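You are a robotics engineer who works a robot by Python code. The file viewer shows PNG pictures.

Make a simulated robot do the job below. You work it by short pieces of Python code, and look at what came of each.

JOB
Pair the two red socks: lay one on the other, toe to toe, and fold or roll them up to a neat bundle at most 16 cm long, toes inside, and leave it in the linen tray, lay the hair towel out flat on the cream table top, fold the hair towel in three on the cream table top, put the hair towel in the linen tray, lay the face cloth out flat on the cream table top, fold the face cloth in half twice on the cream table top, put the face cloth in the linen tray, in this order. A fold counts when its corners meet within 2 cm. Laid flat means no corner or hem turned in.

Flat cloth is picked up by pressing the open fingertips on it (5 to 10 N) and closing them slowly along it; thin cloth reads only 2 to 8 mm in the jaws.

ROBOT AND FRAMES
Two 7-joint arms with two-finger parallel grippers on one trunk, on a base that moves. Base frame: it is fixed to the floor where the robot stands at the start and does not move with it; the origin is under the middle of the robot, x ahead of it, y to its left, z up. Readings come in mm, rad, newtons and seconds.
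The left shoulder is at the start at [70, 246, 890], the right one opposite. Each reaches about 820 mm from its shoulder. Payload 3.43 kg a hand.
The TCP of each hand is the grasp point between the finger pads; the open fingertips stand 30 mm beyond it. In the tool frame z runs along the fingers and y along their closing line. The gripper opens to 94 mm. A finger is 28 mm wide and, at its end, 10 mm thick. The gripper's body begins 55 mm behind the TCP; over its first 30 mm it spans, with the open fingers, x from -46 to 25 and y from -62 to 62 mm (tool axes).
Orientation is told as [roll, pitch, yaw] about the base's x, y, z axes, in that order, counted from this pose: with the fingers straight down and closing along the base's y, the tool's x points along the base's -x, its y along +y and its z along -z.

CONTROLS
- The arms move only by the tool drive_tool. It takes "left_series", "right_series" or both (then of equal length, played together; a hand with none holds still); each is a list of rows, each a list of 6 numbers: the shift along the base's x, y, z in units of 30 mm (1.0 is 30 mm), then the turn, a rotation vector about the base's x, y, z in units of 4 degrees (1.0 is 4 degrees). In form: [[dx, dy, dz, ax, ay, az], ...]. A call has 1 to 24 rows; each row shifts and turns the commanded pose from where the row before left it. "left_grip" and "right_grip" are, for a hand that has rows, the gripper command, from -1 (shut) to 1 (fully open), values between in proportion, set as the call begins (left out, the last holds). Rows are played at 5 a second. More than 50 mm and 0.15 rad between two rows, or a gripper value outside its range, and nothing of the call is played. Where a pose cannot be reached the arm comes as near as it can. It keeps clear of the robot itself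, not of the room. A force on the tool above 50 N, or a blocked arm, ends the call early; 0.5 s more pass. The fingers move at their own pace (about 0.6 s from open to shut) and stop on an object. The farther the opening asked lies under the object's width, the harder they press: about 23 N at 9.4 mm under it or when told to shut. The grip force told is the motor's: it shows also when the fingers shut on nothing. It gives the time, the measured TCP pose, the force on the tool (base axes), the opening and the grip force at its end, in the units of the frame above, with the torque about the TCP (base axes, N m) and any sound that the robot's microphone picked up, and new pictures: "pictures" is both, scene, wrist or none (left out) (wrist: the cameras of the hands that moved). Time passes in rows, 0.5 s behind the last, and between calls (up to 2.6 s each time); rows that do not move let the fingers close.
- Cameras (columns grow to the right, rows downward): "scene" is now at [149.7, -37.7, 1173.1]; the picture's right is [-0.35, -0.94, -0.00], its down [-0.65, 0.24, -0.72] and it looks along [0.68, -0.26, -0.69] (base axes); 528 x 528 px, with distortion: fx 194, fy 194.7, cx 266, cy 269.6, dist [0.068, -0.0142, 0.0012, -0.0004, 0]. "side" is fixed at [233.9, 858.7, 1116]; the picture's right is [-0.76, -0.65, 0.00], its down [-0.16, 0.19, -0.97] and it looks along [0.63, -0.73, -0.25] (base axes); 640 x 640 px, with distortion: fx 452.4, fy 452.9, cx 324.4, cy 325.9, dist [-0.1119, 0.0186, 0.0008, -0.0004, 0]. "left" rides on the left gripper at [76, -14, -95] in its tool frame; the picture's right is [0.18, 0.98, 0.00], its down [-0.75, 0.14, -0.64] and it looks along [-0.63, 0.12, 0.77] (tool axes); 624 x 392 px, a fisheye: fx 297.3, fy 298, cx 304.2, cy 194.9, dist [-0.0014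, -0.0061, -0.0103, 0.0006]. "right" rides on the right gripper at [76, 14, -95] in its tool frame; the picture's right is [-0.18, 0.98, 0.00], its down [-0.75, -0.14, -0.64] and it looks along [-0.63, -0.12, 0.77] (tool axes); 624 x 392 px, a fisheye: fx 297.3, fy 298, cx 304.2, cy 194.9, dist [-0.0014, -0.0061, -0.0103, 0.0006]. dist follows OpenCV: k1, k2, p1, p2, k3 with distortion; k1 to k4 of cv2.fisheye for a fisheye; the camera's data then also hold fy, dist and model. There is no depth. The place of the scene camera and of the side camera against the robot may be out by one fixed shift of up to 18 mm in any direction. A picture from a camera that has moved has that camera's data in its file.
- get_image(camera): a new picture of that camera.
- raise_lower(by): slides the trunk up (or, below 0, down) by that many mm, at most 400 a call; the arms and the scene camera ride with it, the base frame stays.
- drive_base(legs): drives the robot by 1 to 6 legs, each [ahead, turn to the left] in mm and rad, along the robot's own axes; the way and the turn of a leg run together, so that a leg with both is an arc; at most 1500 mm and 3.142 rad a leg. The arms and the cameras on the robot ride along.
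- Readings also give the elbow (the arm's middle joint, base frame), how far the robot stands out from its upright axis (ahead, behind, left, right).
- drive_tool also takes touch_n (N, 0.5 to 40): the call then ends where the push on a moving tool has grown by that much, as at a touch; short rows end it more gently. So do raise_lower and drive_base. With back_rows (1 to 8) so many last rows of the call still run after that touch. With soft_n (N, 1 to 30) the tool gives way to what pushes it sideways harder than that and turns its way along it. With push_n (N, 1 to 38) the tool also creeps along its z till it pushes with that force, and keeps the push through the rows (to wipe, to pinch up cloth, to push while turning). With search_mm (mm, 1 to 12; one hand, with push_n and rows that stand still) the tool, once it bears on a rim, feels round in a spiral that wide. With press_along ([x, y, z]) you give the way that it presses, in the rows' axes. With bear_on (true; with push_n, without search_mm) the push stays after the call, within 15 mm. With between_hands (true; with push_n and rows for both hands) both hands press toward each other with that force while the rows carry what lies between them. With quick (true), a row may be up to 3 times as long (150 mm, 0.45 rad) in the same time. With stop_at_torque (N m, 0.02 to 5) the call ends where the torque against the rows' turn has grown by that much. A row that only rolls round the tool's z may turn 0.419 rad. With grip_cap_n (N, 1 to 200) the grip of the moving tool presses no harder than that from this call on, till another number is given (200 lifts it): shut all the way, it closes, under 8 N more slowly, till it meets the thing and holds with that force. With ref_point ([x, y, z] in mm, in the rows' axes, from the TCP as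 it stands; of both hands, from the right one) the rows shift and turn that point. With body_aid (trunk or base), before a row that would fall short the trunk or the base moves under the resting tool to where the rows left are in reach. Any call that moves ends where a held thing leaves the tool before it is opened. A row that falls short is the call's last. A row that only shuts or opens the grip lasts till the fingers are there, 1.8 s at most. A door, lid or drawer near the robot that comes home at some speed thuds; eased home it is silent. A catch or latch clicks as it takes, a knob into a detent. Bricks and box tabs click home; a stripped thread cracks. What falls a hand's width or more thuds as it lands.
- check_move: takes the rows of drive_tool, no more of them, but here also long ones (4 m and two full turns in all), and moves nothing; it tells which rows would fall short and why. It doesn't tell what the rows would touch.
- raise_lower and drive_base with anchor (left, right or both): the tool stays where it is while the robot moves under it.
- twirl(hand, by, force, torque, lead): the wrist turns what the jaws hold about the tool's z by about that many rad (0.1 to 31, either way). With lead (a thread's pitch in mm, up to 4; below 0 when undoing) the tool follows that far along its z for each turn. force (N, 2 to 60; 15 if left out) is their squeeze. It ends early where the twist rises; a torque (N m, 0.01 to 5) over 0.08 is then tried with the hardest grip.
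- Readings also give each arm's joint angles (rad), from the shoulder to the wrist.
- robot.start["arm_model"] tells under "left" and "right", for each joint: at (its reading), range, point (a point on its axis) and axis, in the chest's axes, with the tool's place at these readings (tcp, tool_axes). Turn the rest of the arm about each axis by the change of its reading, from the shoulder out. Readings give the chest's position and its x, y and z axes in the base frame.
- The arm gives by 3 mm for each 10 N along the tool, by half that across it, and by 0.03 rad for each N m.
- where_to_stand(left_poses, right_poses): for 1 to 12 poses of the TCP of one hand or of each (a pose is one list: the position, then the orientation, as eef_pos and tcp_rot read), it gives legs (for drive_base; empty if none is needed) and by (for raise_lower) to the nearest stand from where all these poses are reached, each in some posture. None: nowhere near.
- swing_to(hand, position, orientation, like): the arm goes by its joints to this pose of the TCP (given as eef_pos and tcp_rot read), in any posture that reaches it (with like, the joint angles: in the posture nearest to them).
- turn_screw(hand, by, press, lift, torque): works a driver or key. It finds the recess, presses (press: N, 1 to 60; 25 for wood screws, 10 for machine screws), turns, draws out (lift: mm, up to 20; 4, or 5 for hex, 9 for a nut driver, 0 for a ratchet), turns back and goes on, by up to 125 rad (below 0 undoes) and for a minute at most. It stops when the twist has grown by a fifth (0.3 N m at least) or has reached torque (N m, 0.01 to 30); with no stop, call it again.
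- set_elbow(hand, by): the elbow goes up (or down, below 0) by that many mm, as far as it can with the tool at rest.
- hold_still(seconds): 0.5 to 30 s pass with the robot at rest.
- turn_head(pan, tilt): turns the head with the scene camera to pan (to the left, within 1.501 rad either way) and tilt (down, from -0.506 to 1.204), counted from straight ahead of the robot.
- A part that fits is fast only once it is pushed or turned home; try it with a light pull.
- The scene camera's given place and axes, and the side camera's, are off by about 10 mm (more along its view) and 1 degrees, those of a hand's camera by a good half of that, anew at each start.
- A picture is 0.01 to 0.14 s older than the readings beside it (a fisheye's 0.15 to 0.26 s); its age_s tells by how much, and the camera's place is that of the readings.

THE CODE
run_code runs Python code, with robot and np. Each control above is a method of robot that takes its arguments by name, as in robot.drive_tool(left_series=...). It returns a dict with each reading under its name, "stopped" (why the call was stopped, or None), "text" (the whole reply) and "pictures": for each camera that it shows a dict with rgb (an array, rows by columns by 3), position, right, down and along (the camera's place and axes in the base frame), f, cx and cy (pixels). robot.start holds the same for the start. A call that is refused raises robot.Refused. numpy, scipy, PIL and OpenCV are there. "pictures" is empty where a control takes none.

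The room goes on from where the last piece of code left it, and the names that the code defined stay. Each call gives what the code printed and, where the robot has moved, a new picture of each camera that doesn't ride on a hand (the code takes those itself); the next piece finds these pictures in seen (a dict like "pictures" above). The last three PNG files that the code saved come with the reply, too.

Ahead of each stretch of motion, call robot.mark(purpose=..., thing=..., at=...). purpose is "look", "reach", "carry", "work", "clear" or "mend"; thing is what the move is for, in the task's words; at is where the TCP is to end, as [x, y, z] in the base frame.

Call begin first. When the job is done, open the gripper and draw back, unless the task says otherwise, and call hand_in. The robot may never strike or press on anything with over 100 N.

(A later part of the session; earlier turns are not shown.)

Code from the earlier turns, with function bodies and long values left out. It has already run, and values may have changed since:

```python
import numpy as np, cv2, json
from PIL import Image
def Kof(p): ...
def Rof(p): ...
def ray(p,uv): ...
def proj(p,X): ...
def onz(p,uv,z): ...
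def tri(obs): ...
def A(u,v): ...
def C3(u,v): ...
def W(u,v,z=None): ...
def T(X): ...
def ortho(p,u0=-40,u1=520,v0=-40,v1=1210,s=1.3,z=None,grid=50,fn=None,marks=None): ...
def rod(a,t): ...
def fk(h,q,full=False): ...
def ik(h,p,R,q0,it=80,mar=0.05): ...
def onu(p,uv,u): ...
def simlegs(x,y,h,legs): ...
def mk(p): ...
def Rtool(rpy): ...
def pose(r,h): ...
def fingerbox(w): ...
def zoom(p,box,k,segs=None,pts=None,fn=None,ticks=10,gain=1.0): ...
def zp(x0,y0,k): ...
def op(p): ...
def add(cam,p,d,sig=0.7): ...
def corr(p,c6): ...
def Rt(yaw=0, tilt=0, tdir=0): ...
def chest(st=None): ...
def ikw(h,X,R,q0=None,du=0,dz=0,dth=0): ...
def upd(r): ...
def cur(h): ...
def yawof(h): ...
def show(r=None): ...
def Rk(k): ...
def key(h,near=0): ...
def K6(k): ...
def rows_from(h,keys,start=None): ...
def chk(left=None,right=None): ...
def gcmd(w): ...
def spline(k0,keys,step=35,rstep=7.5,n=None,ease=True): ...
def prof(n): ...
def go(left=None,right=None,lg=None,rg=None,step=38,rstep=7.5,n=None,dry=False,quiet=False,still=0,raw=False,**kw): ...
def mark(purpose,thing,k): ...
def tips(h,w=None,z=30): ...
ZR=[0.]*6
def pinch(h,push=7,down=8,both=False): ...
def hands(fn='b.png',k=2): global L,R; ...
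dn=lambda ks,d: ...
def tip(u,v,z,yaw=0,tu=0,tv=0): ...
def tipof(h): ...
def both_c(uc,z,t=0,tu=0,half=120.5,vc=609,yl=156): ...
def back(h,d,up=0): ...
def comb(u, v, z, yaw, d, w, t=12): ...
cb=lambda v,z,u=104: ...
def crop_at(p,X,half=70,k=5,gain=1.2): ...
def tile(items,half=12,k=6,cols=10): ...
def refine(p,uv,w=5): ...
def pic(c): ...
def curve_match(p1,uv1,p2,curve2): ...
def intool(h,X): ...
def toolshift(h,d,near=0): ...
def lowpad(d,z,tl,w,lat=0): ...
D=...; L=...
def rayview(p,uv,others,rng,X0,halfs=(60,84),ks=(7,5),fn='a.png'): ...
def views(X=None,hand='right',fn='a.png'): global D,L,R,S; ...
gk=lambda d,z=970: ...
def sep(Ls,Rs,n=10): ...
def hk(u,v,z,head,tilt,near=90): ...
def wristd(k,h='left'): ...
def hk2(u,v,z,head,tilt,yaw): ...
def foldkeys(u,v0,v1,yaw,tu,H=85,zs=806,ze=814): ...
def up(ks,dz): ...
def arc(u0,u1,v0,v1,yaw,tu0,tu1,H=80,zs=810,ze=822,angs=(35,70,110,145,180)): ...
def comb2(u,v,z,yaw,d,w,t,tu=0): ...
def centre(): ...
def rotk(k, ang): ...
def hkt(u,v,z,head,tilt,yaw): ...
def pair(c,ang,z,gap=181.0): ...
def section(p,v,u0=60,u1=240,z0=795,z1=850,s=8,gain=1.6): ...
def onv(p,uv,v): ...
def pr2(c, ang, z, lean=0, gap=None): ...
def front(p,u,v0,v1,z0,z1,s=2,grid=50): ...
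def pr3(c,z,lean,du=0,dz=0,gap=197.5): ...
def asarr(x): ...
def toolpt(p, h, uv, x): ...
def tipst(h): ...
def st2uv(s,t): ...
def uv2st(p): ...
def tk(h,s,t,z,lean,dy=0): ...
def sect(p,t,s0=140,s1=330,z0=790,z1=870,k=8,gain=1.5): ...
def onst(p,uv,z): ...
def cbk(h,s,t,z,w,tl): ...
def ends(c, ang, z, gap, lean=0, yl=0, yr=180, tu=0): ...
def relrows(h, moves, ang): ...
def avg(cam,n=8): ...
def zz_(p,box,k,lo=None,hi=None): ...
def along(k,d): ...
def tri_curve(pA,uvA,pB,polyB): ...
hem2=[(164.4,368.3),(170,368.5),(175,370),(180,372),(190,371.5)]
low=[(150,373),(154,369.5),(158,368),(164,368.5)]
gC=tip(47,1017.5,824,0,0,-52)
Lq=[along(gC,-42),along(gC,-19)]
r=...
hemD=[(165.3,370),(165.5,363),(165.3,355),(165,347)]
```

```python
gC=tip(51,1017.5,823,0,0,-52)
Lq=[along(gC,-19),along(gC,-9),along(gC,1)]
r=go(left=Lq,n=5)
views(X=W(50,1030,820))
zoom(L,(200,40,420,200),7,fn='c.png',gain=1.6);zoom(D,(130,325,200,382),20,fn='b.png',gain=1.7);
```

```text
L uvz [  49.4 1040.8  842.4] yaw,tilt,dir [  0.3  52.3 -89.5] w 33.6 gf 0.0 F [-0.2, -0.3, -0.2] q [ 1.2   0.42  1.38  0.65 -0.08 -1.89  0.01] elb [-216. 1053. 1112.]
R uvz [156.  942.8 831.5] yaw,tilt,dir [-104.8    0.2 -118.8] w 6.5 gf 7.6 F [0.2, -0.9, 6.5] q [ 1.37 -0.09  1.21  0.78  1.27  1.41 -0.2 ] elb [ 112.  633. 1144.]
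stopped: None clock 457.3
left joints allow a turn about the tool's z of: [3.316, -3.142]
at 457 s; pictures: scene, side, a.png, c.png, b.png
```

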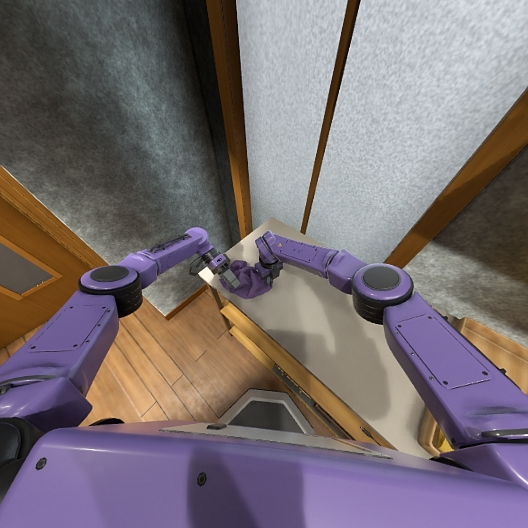

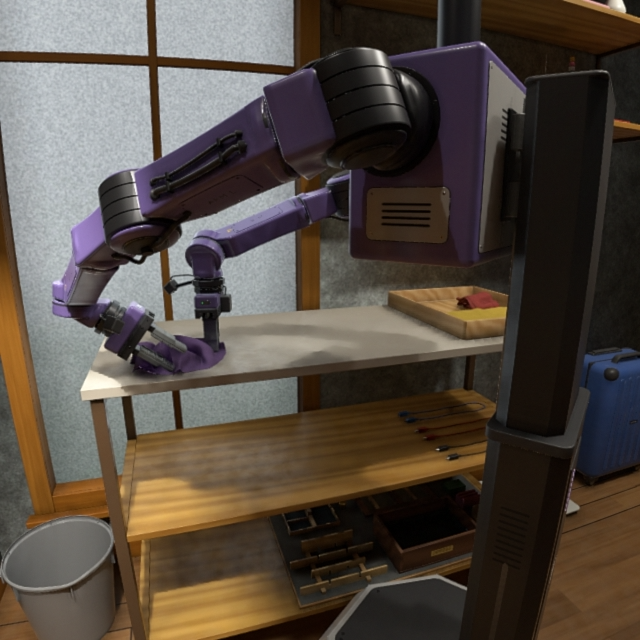

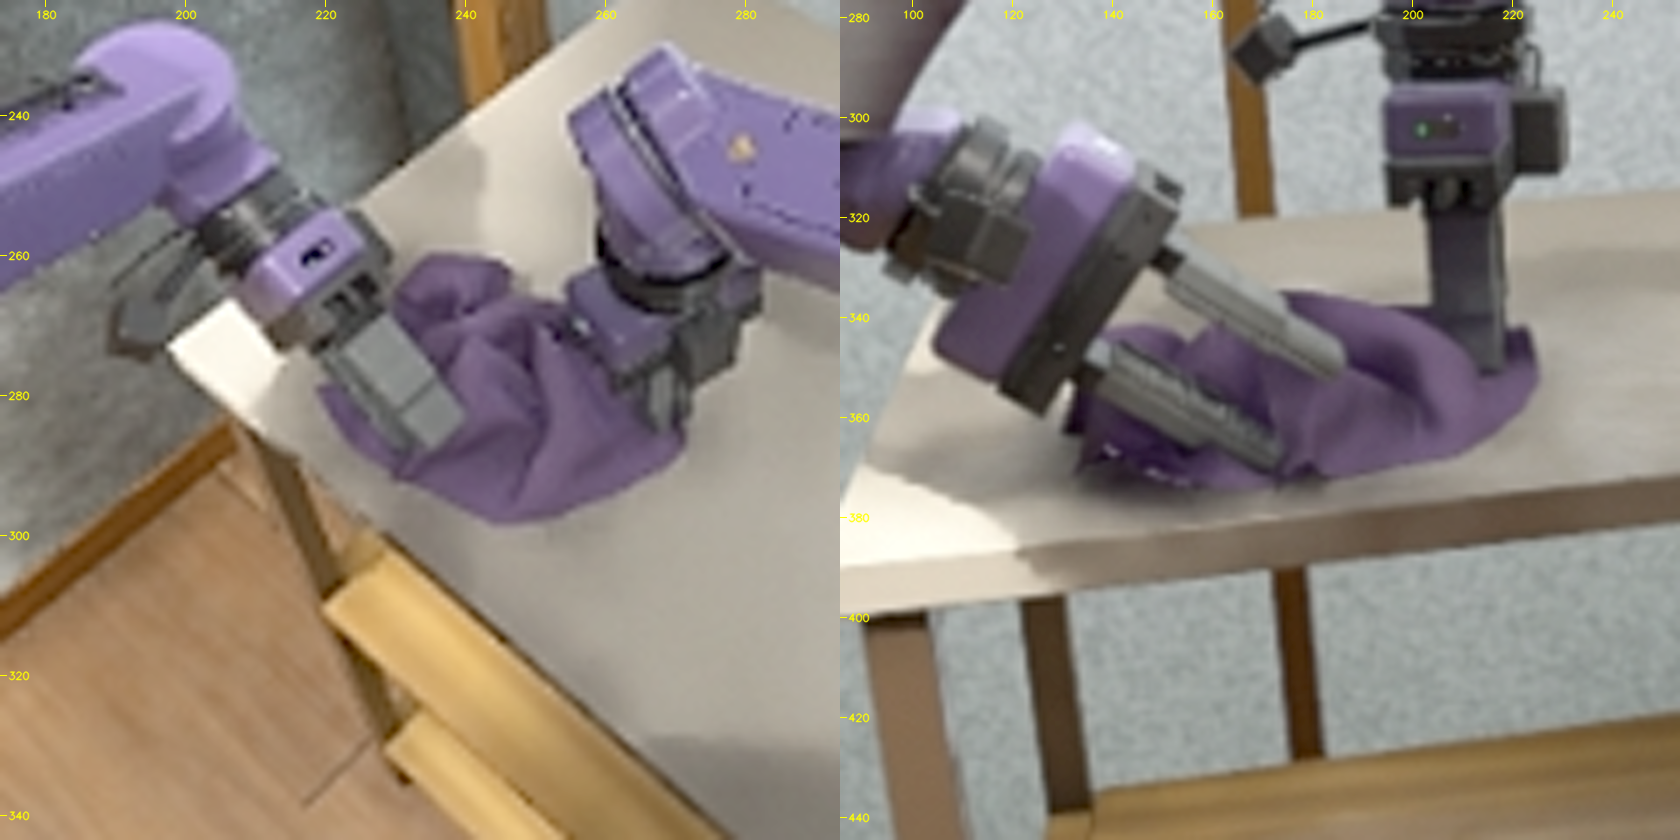

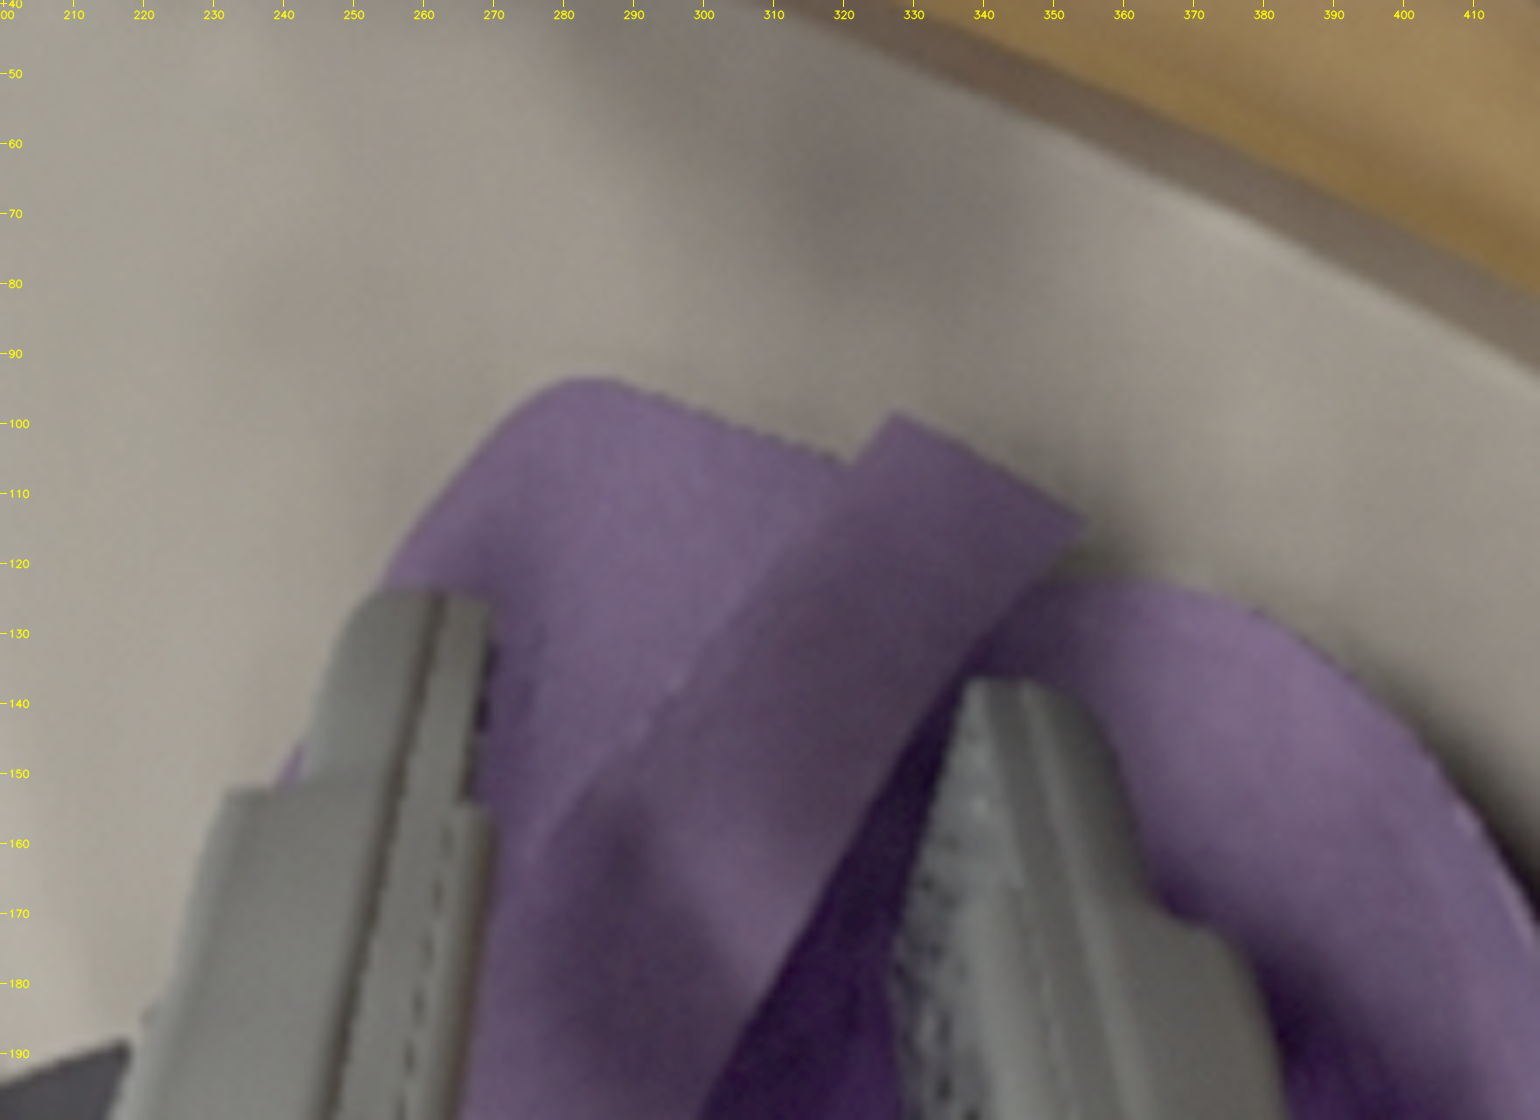

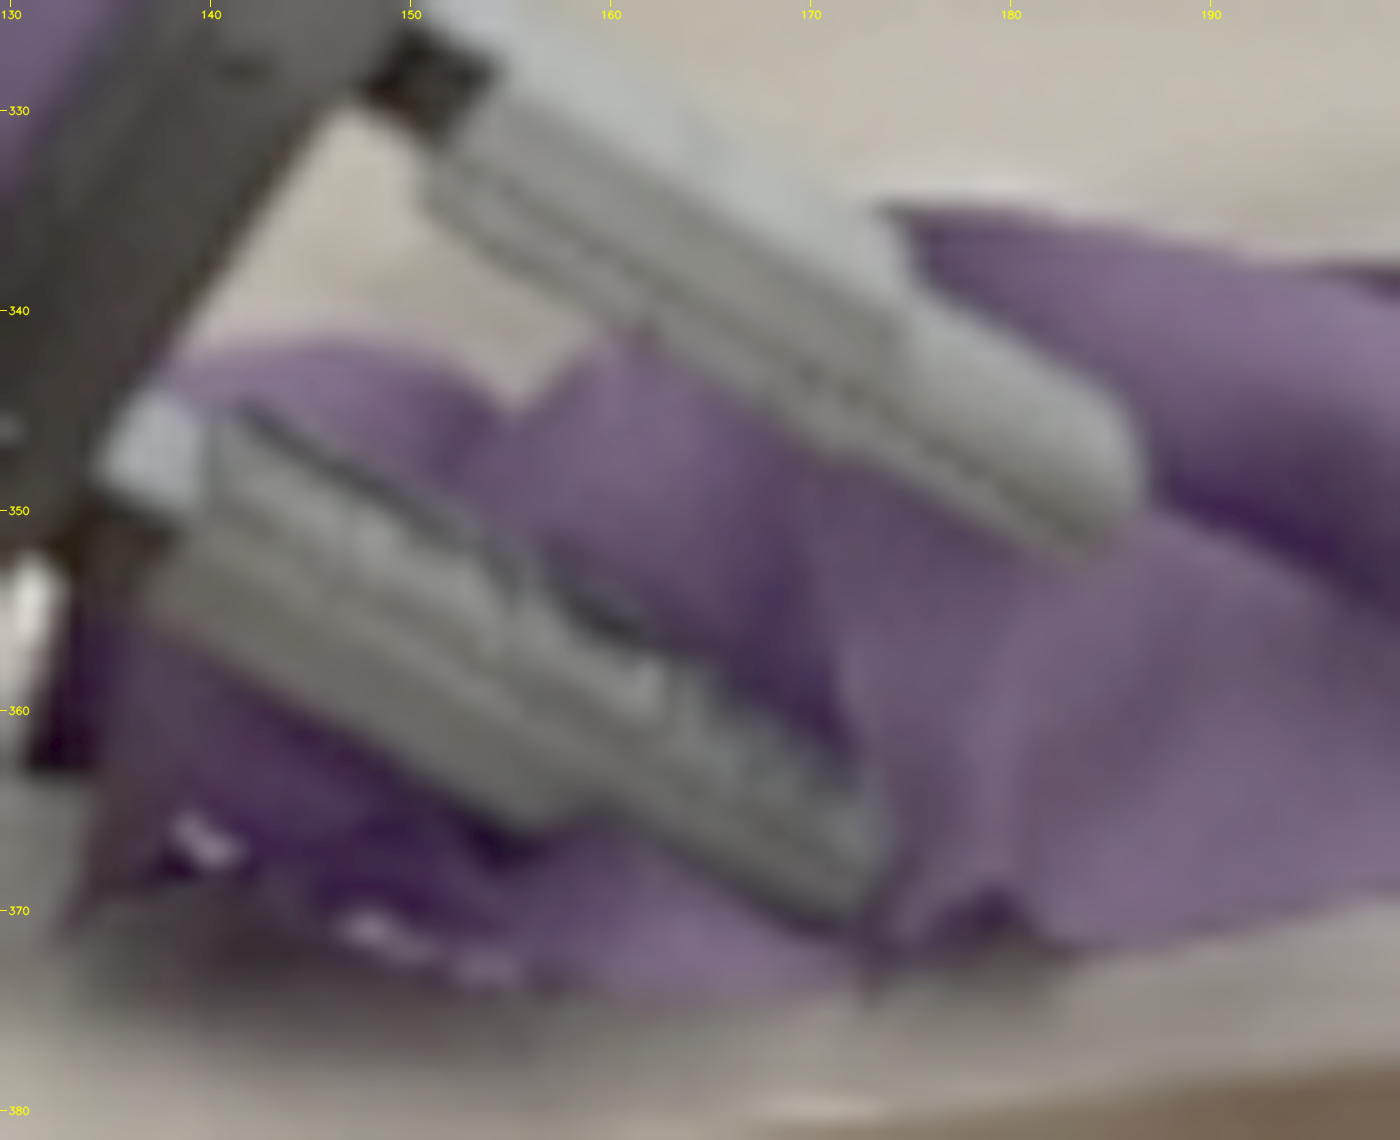

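```python
hemD=[(173,375),(173.5,369),(173,364),(171.5,357),(170,350),(169,345)]
P_,Rm_=cur('left')
for uv in [(354.5,114),(346,123),(337,134),(327,148),(316,167),(306,185),(297,203)]:
    X_,e_,q_=tri_curve(L,uv,D,hemD);print(uv,X_,round(e_,2),q_,(Rm_.T@(W(*X_)-P_)).round(1))
cr=[(179.5,369),(179,363),(180,358),(183,353),(186,350)]
for uv in [(327.5,98.5),(317,113),(300,135),(285,152),(273,168)]:
    X_,e_,q_=tri_curve(L,uv,D,cr);print('crest',uv,X_,round(e_,2),q_,(Rm_.T@(W(*X_)-P_)).round(1))
La_=avg('left',6);Ra_=avg('right',4)
Image.fromarray(zz_(La_,(250,85,400,250),8,5,120)).save('a.png')
Image.fromarray(zz_(Ra_,(0,30,170,200),8,20,150)).save('b.png')
```

```text
(354.5, 114) [  21.6 1027.4  805.3] 0.12 [173.2 373. ] [28.  21.2 33. ]
(346, 123) [  26.6 1026.6  808.9] 0.05 [173.4 370.3] [23.  17.9 31.5]
(337, 134) [  32.4 1026.3  812.9] 0.05 [173.3 367.3] [17.2 14.5 29.4]
(327, 148) [  39.6 1026.4  817.5] 0.15 [173.  363.9] [ 9.9 10.9 26.5]
(316, 167) [  48.9 1027.6  823.2] 0.11 [172.1 359.7] [ 0.6  7.2 22.1]
(306, 185) [  57.9 1028.6  828.4] 0.05 [171.3 355.8] [-8.4  3.6 18.2]
(297, 203) [  67.7 1029.6  832.8] 0.13 [170.5 352.3] [-18.2   0.7  14.8]
crest (327.5, 98.5) [  18.1 1015.   813.5] 0.05 [179.5 368.9] [31.5  7.2 37.8]
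crest (317, 113) [  25.6 1015.   818.5] 0.12 [179.2 365.1] [24.   3.2 34.8]
crest (300, 135) [  38.  1013.3  825. ] 0.05 [179.6 359.9] [11.6 -3.  32.3]
crest (285, 152) [  49.6 1009.3  829.3] 0.11 [181.4 355.7] [ 0.  -8.9 32.9]
crest (273, 168) [  62.7 1004.3  831.6] 0.04 [183.6 352.4] [-13.  -13.8  35.5]
at 457 s; pictures: a.png, b.png
```

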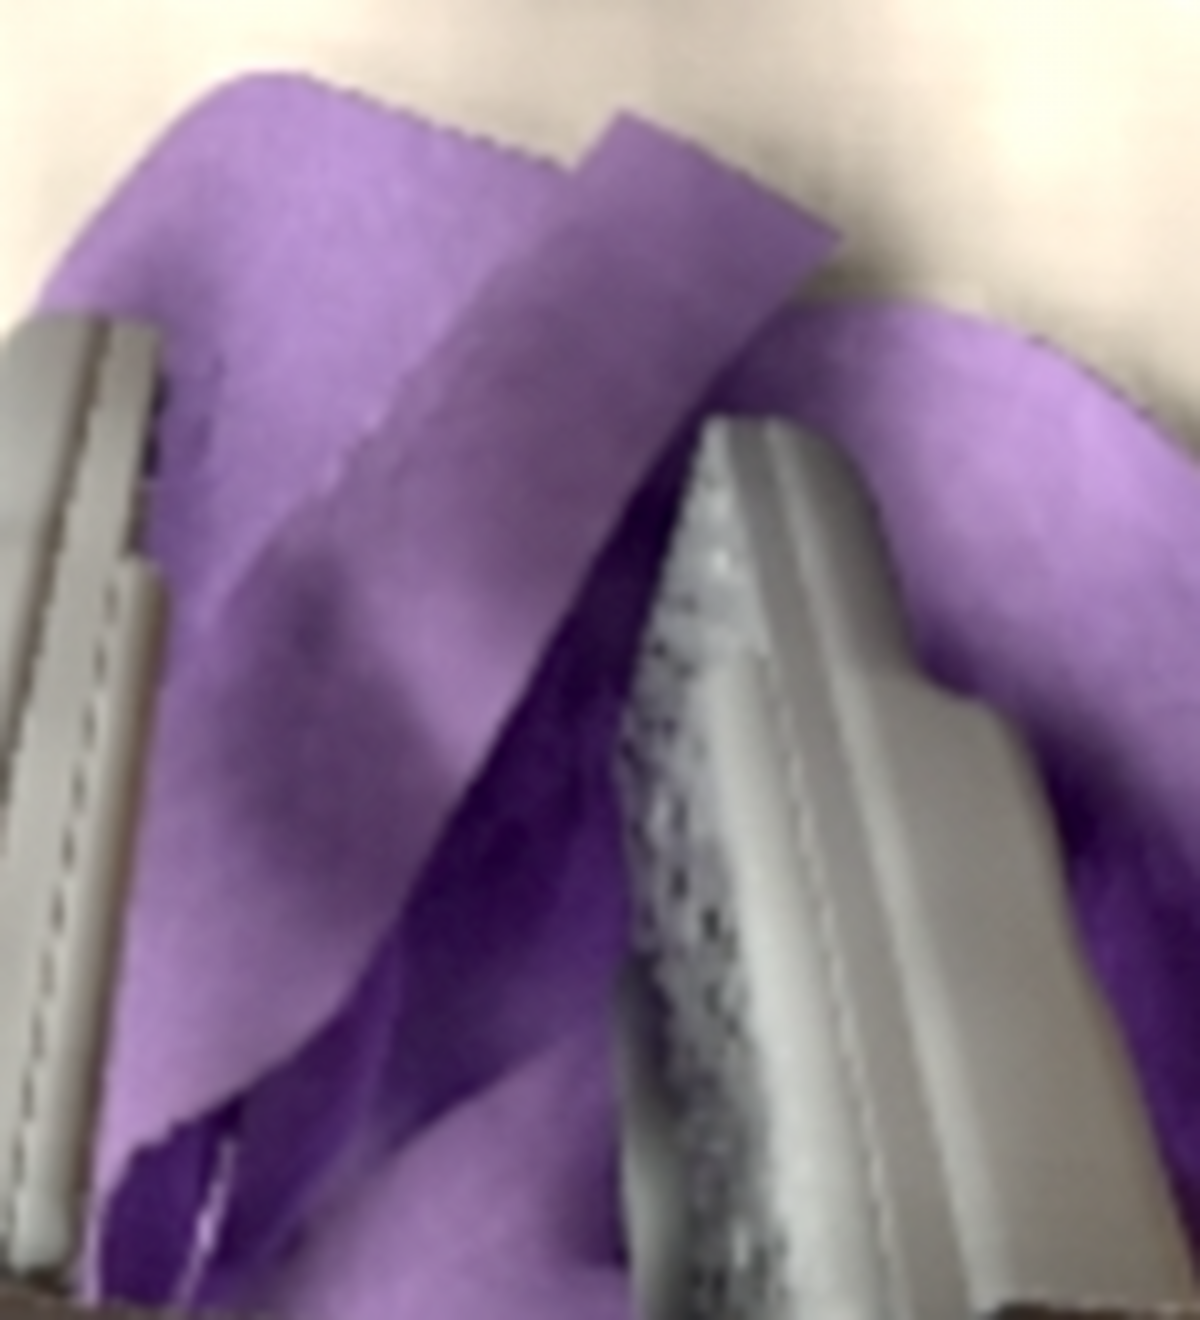

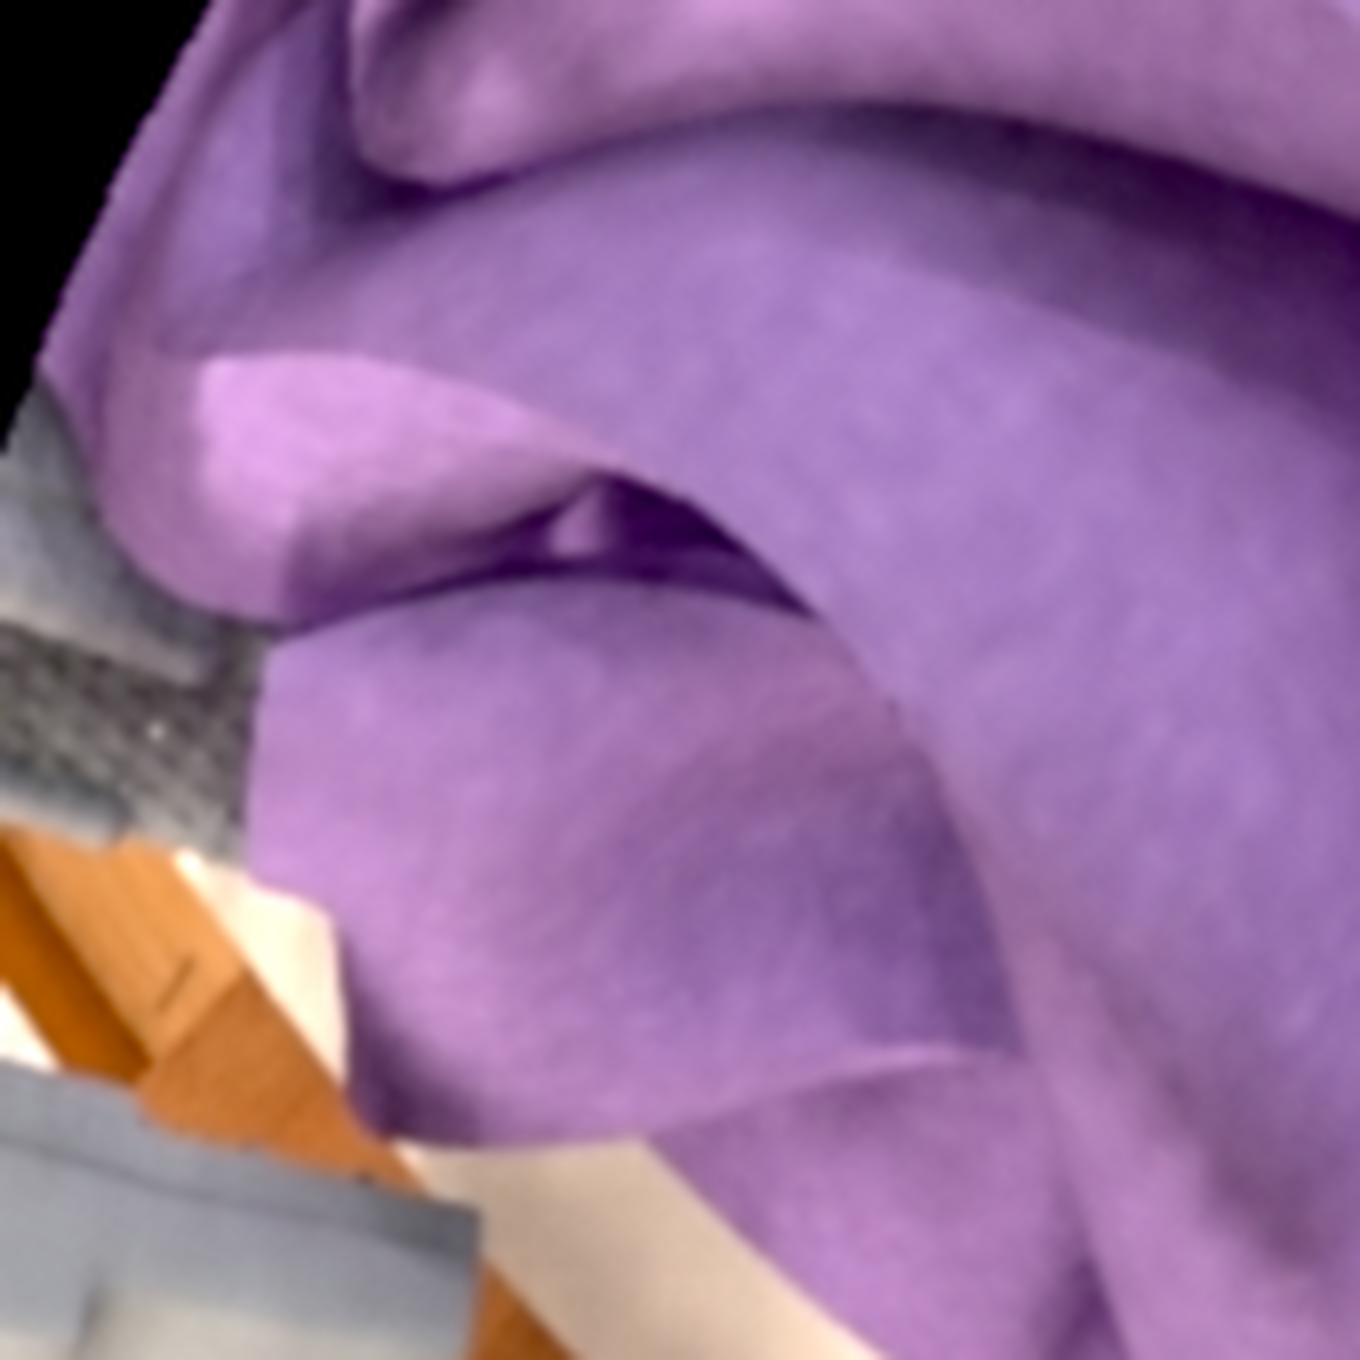

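```python
def aboutpad(Q,lean,w): 
    l_=np.radians(lean);return tip(Q[0],Q[1]-w/2*np.cos(l_),Q[2]+w/2*np.sin(l_),0,0,-lean)
Lq=[aboutpad((49.5,1029,811),42,41),aboutpad((49,1029.5,811),26,41),aboutpad((48.5,1029.5,810.5),7,41)]
r=go(left=Lq,dry=True,rstep=6)
if 'every row' in r['text']:
    r=go(left=Lq,lg=41,rstep=6)
    views(X=W(50,1010,820))
    zoom(L,(200,40,420,230),7,fn='c.png',gain=1.6);zoom(D,(135,325,215,382),18,fn='b.png',gain=1.7);
```

```text
10 rows: every row is in reach
L uvz [  49.7 1013.1  843. ] yaw,tilt,dir [  0.1   6.9 -90.8] w 40.6 gf 0.0 F [-0.9, 0.2, 0.4] q [ 1.58  0.56  1.03  1.48 -1.04 -1.2   0.53] elb [-236. 1082. 1196.]
R uvz [156.  942.8 831.5] yaw,tilt,dir [-104.8    0.2 -118.8] w 6.5 gf 8.0 F [-0.7, -0.4, 7.2] q [ 1.37 -0.09  1.21  0.79  1.27  1.41 -0.2 ] elb [ 116.  631. 1139.]
stopped: None clock 460.1
left joints allow a turn about the tool's z of: [3.665, -3.665]
at 460 s; pictures: scene, side, a.png, c.png, b.png
```

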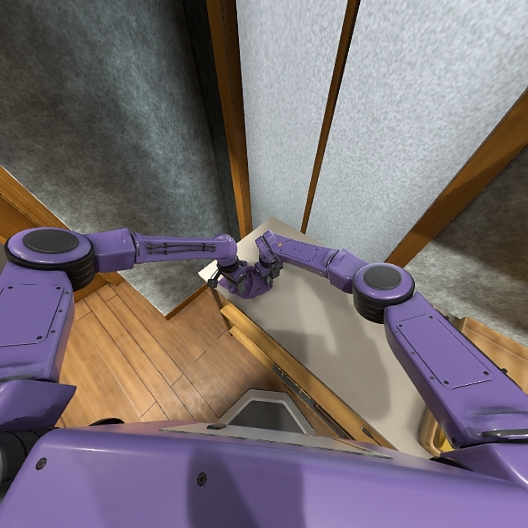

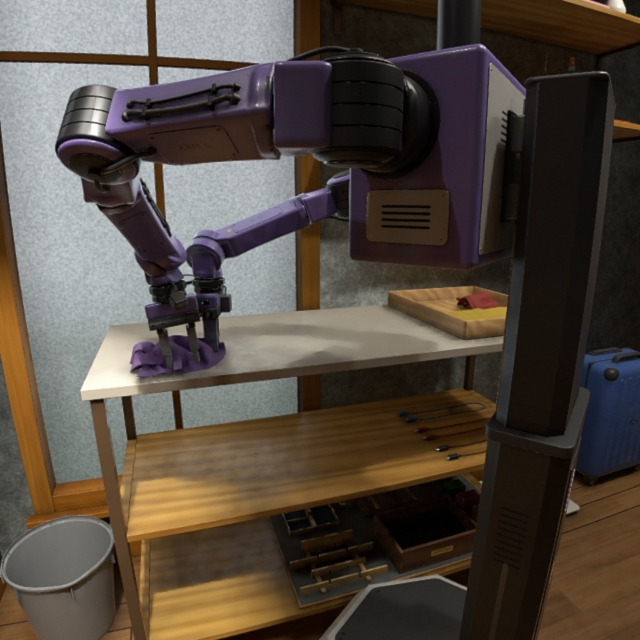

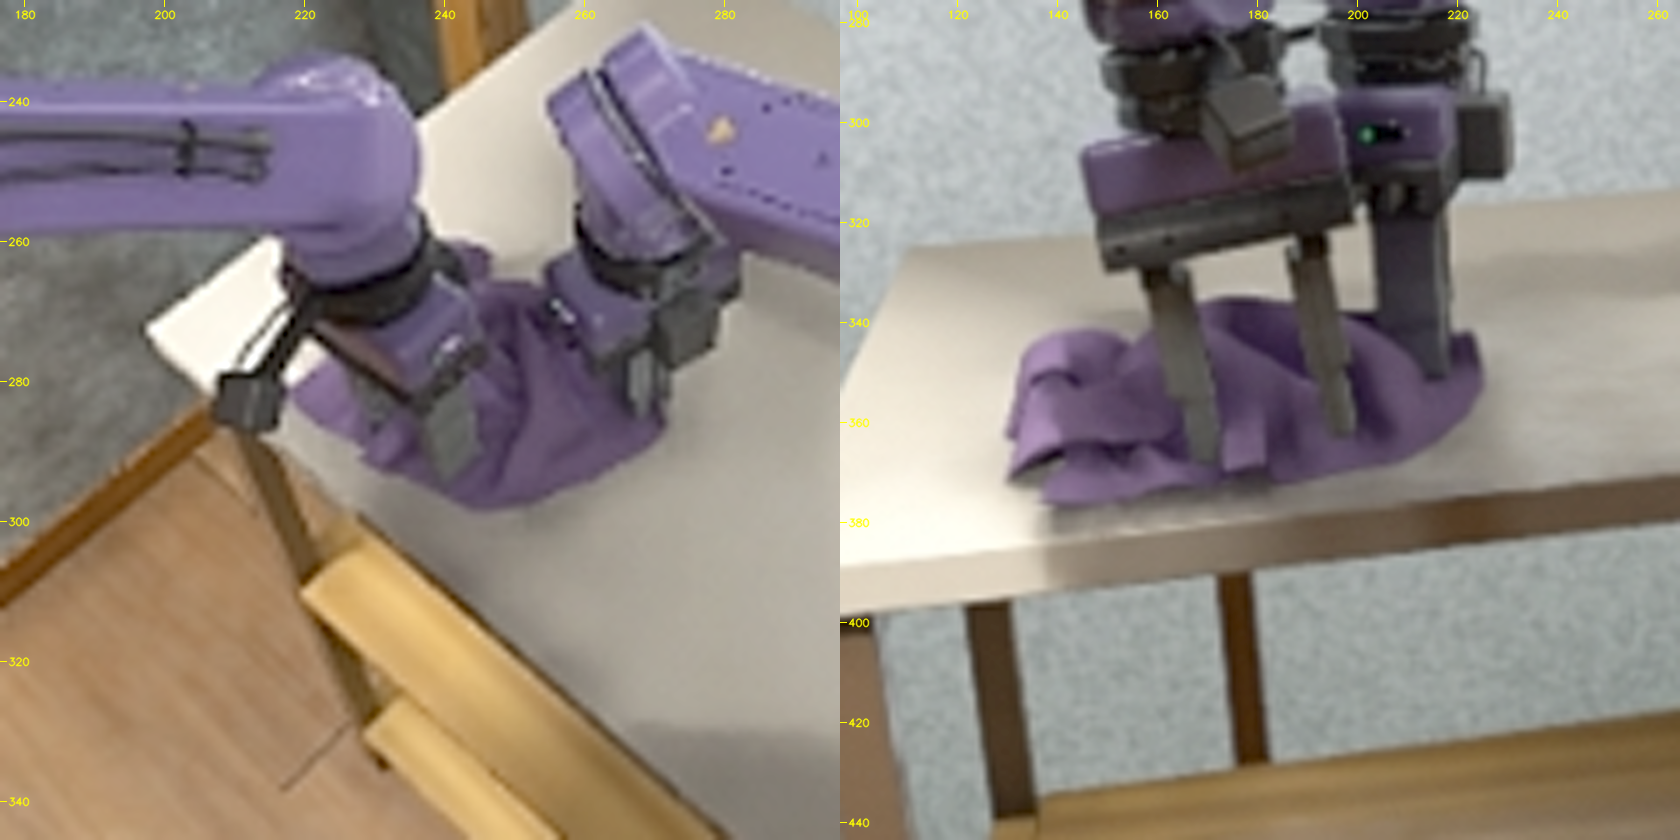

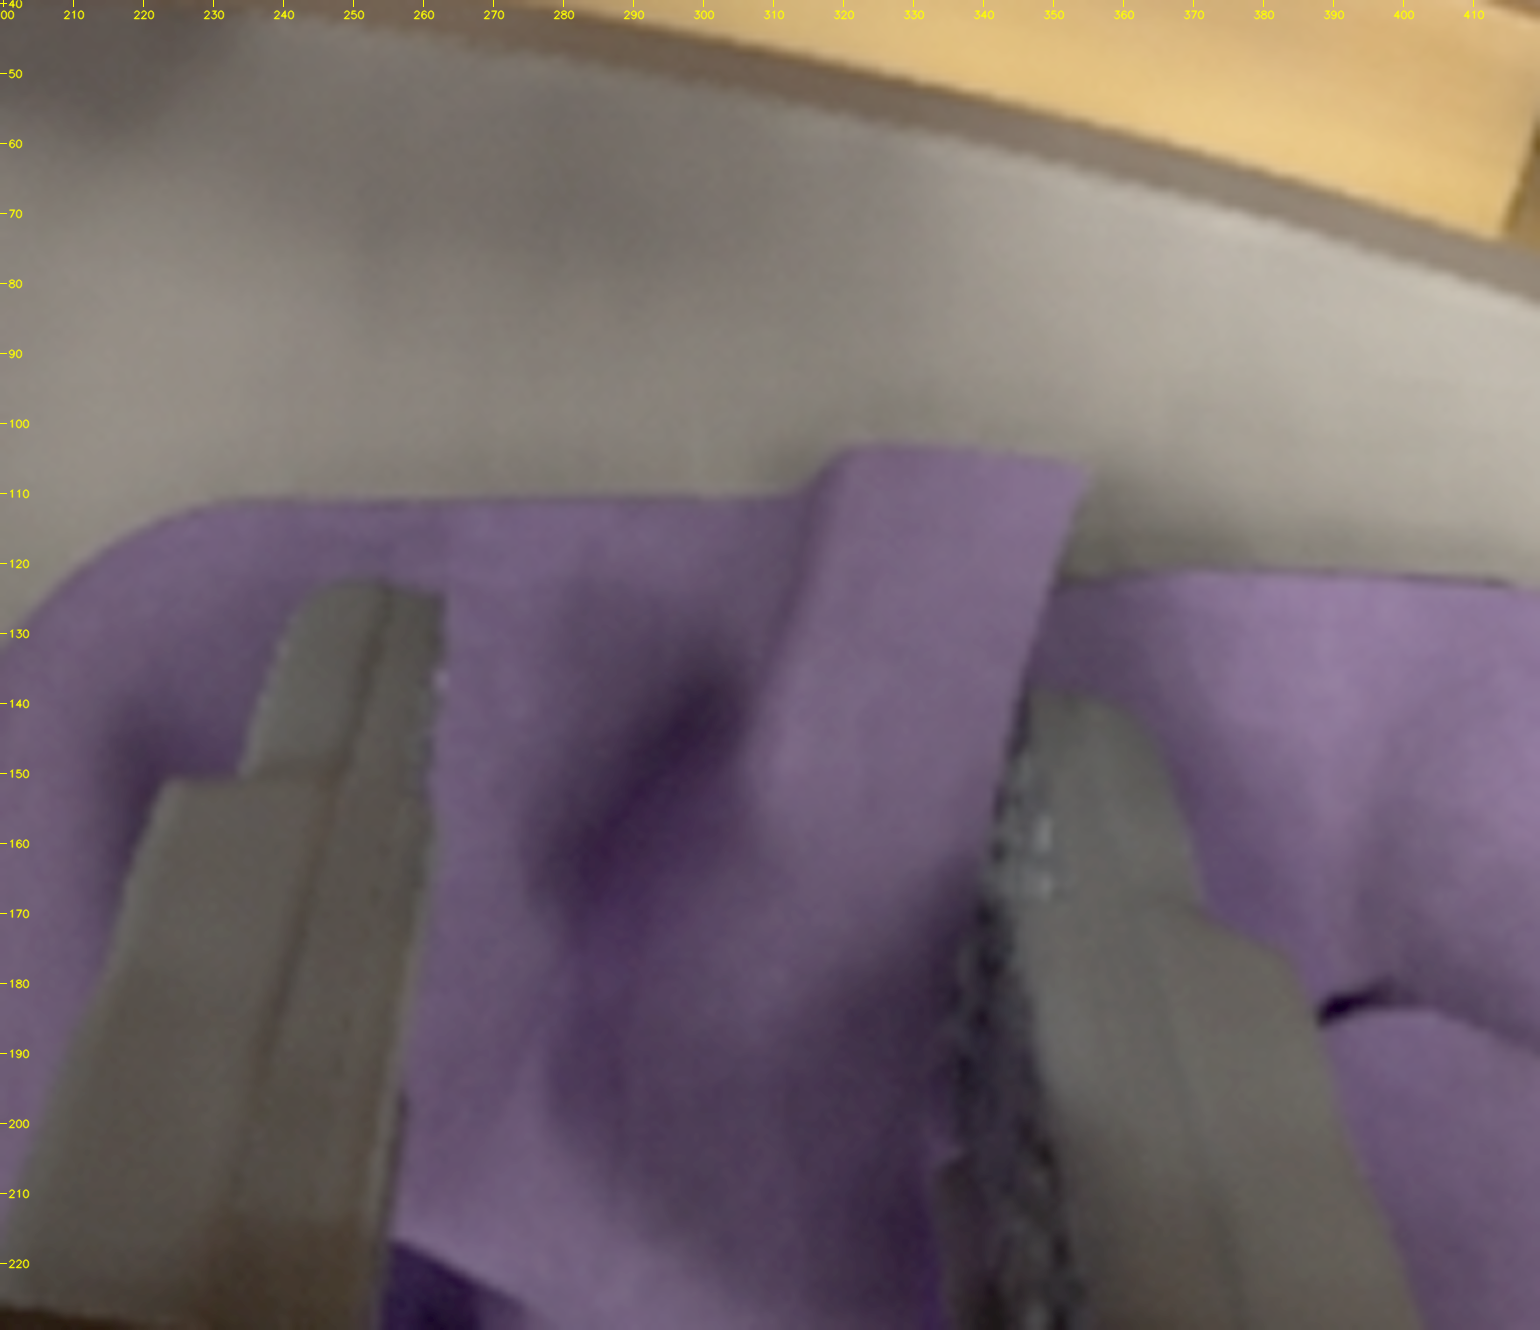

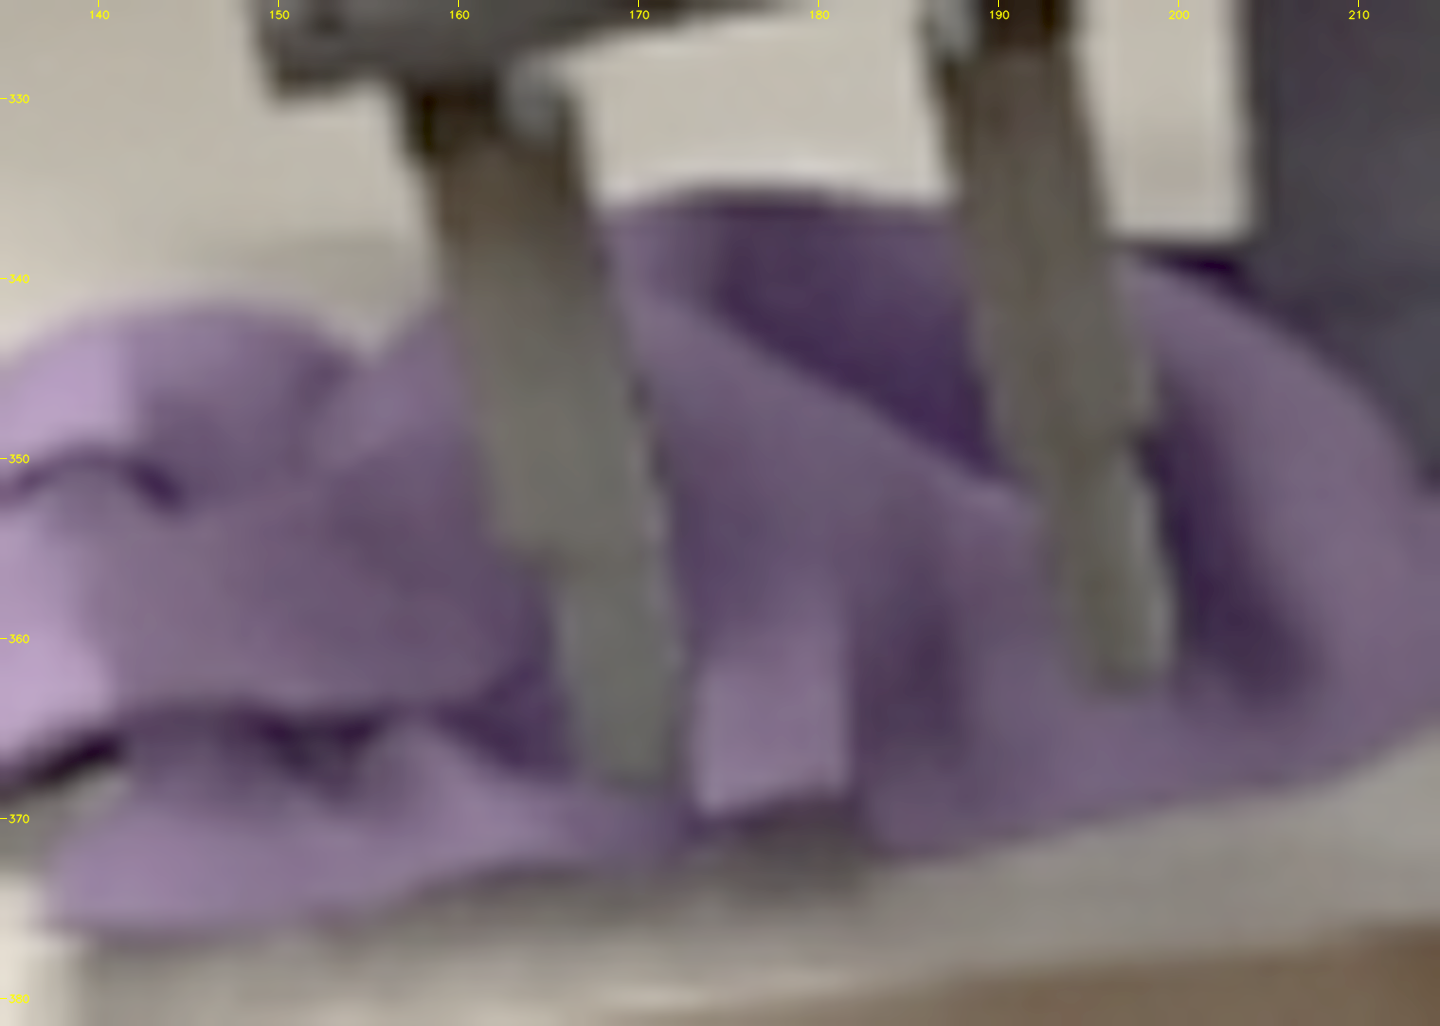

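```python
r=upd(robot.drive_tool(left_series=[ZR]*2,right_series=[ZR]*2,left_grip=-1,right_grip=-1,grip_cap_n=200));show(r)
views(X=W(50,1010,820))
zoom(L,(200,40,420,230),7,fn='c.png',gain=1.6);zoom(D,(135,325,215,382),18,fn='b.png',gain=1.7);
```

```text
L uvz [  49.6 1013.2  842.6] yaw,tilt,dir [  0.1   6.9 -90.8] w 6.3 gf 23.0 F [-0.6, -0.2, -0.3] q [ 1.58  0.56  1.03  1.48 -1.04 -1.19  0.53] elb [-236. 1082. 1196.]
R uvz [156.  942.8 831.5] yaw,tilt,dir [-104.8    0.2 -118.8] w 6.5 gf 7.8 F [-1.2, -0.8, 6.8] q [ 1.37 -0.09  1.21  0.79  1.27  1.41 -0.2 ] elb [ 116.  631. 1139.]
stopped: None clock 460.8
left joints allow a turn about the tool's z of: [3.665, -3.665]
right joints allow a turn about the tool's z of: [3.316, -2.793]
at 461 s; pictures: scene, side, a.png, c.png, b.png
```

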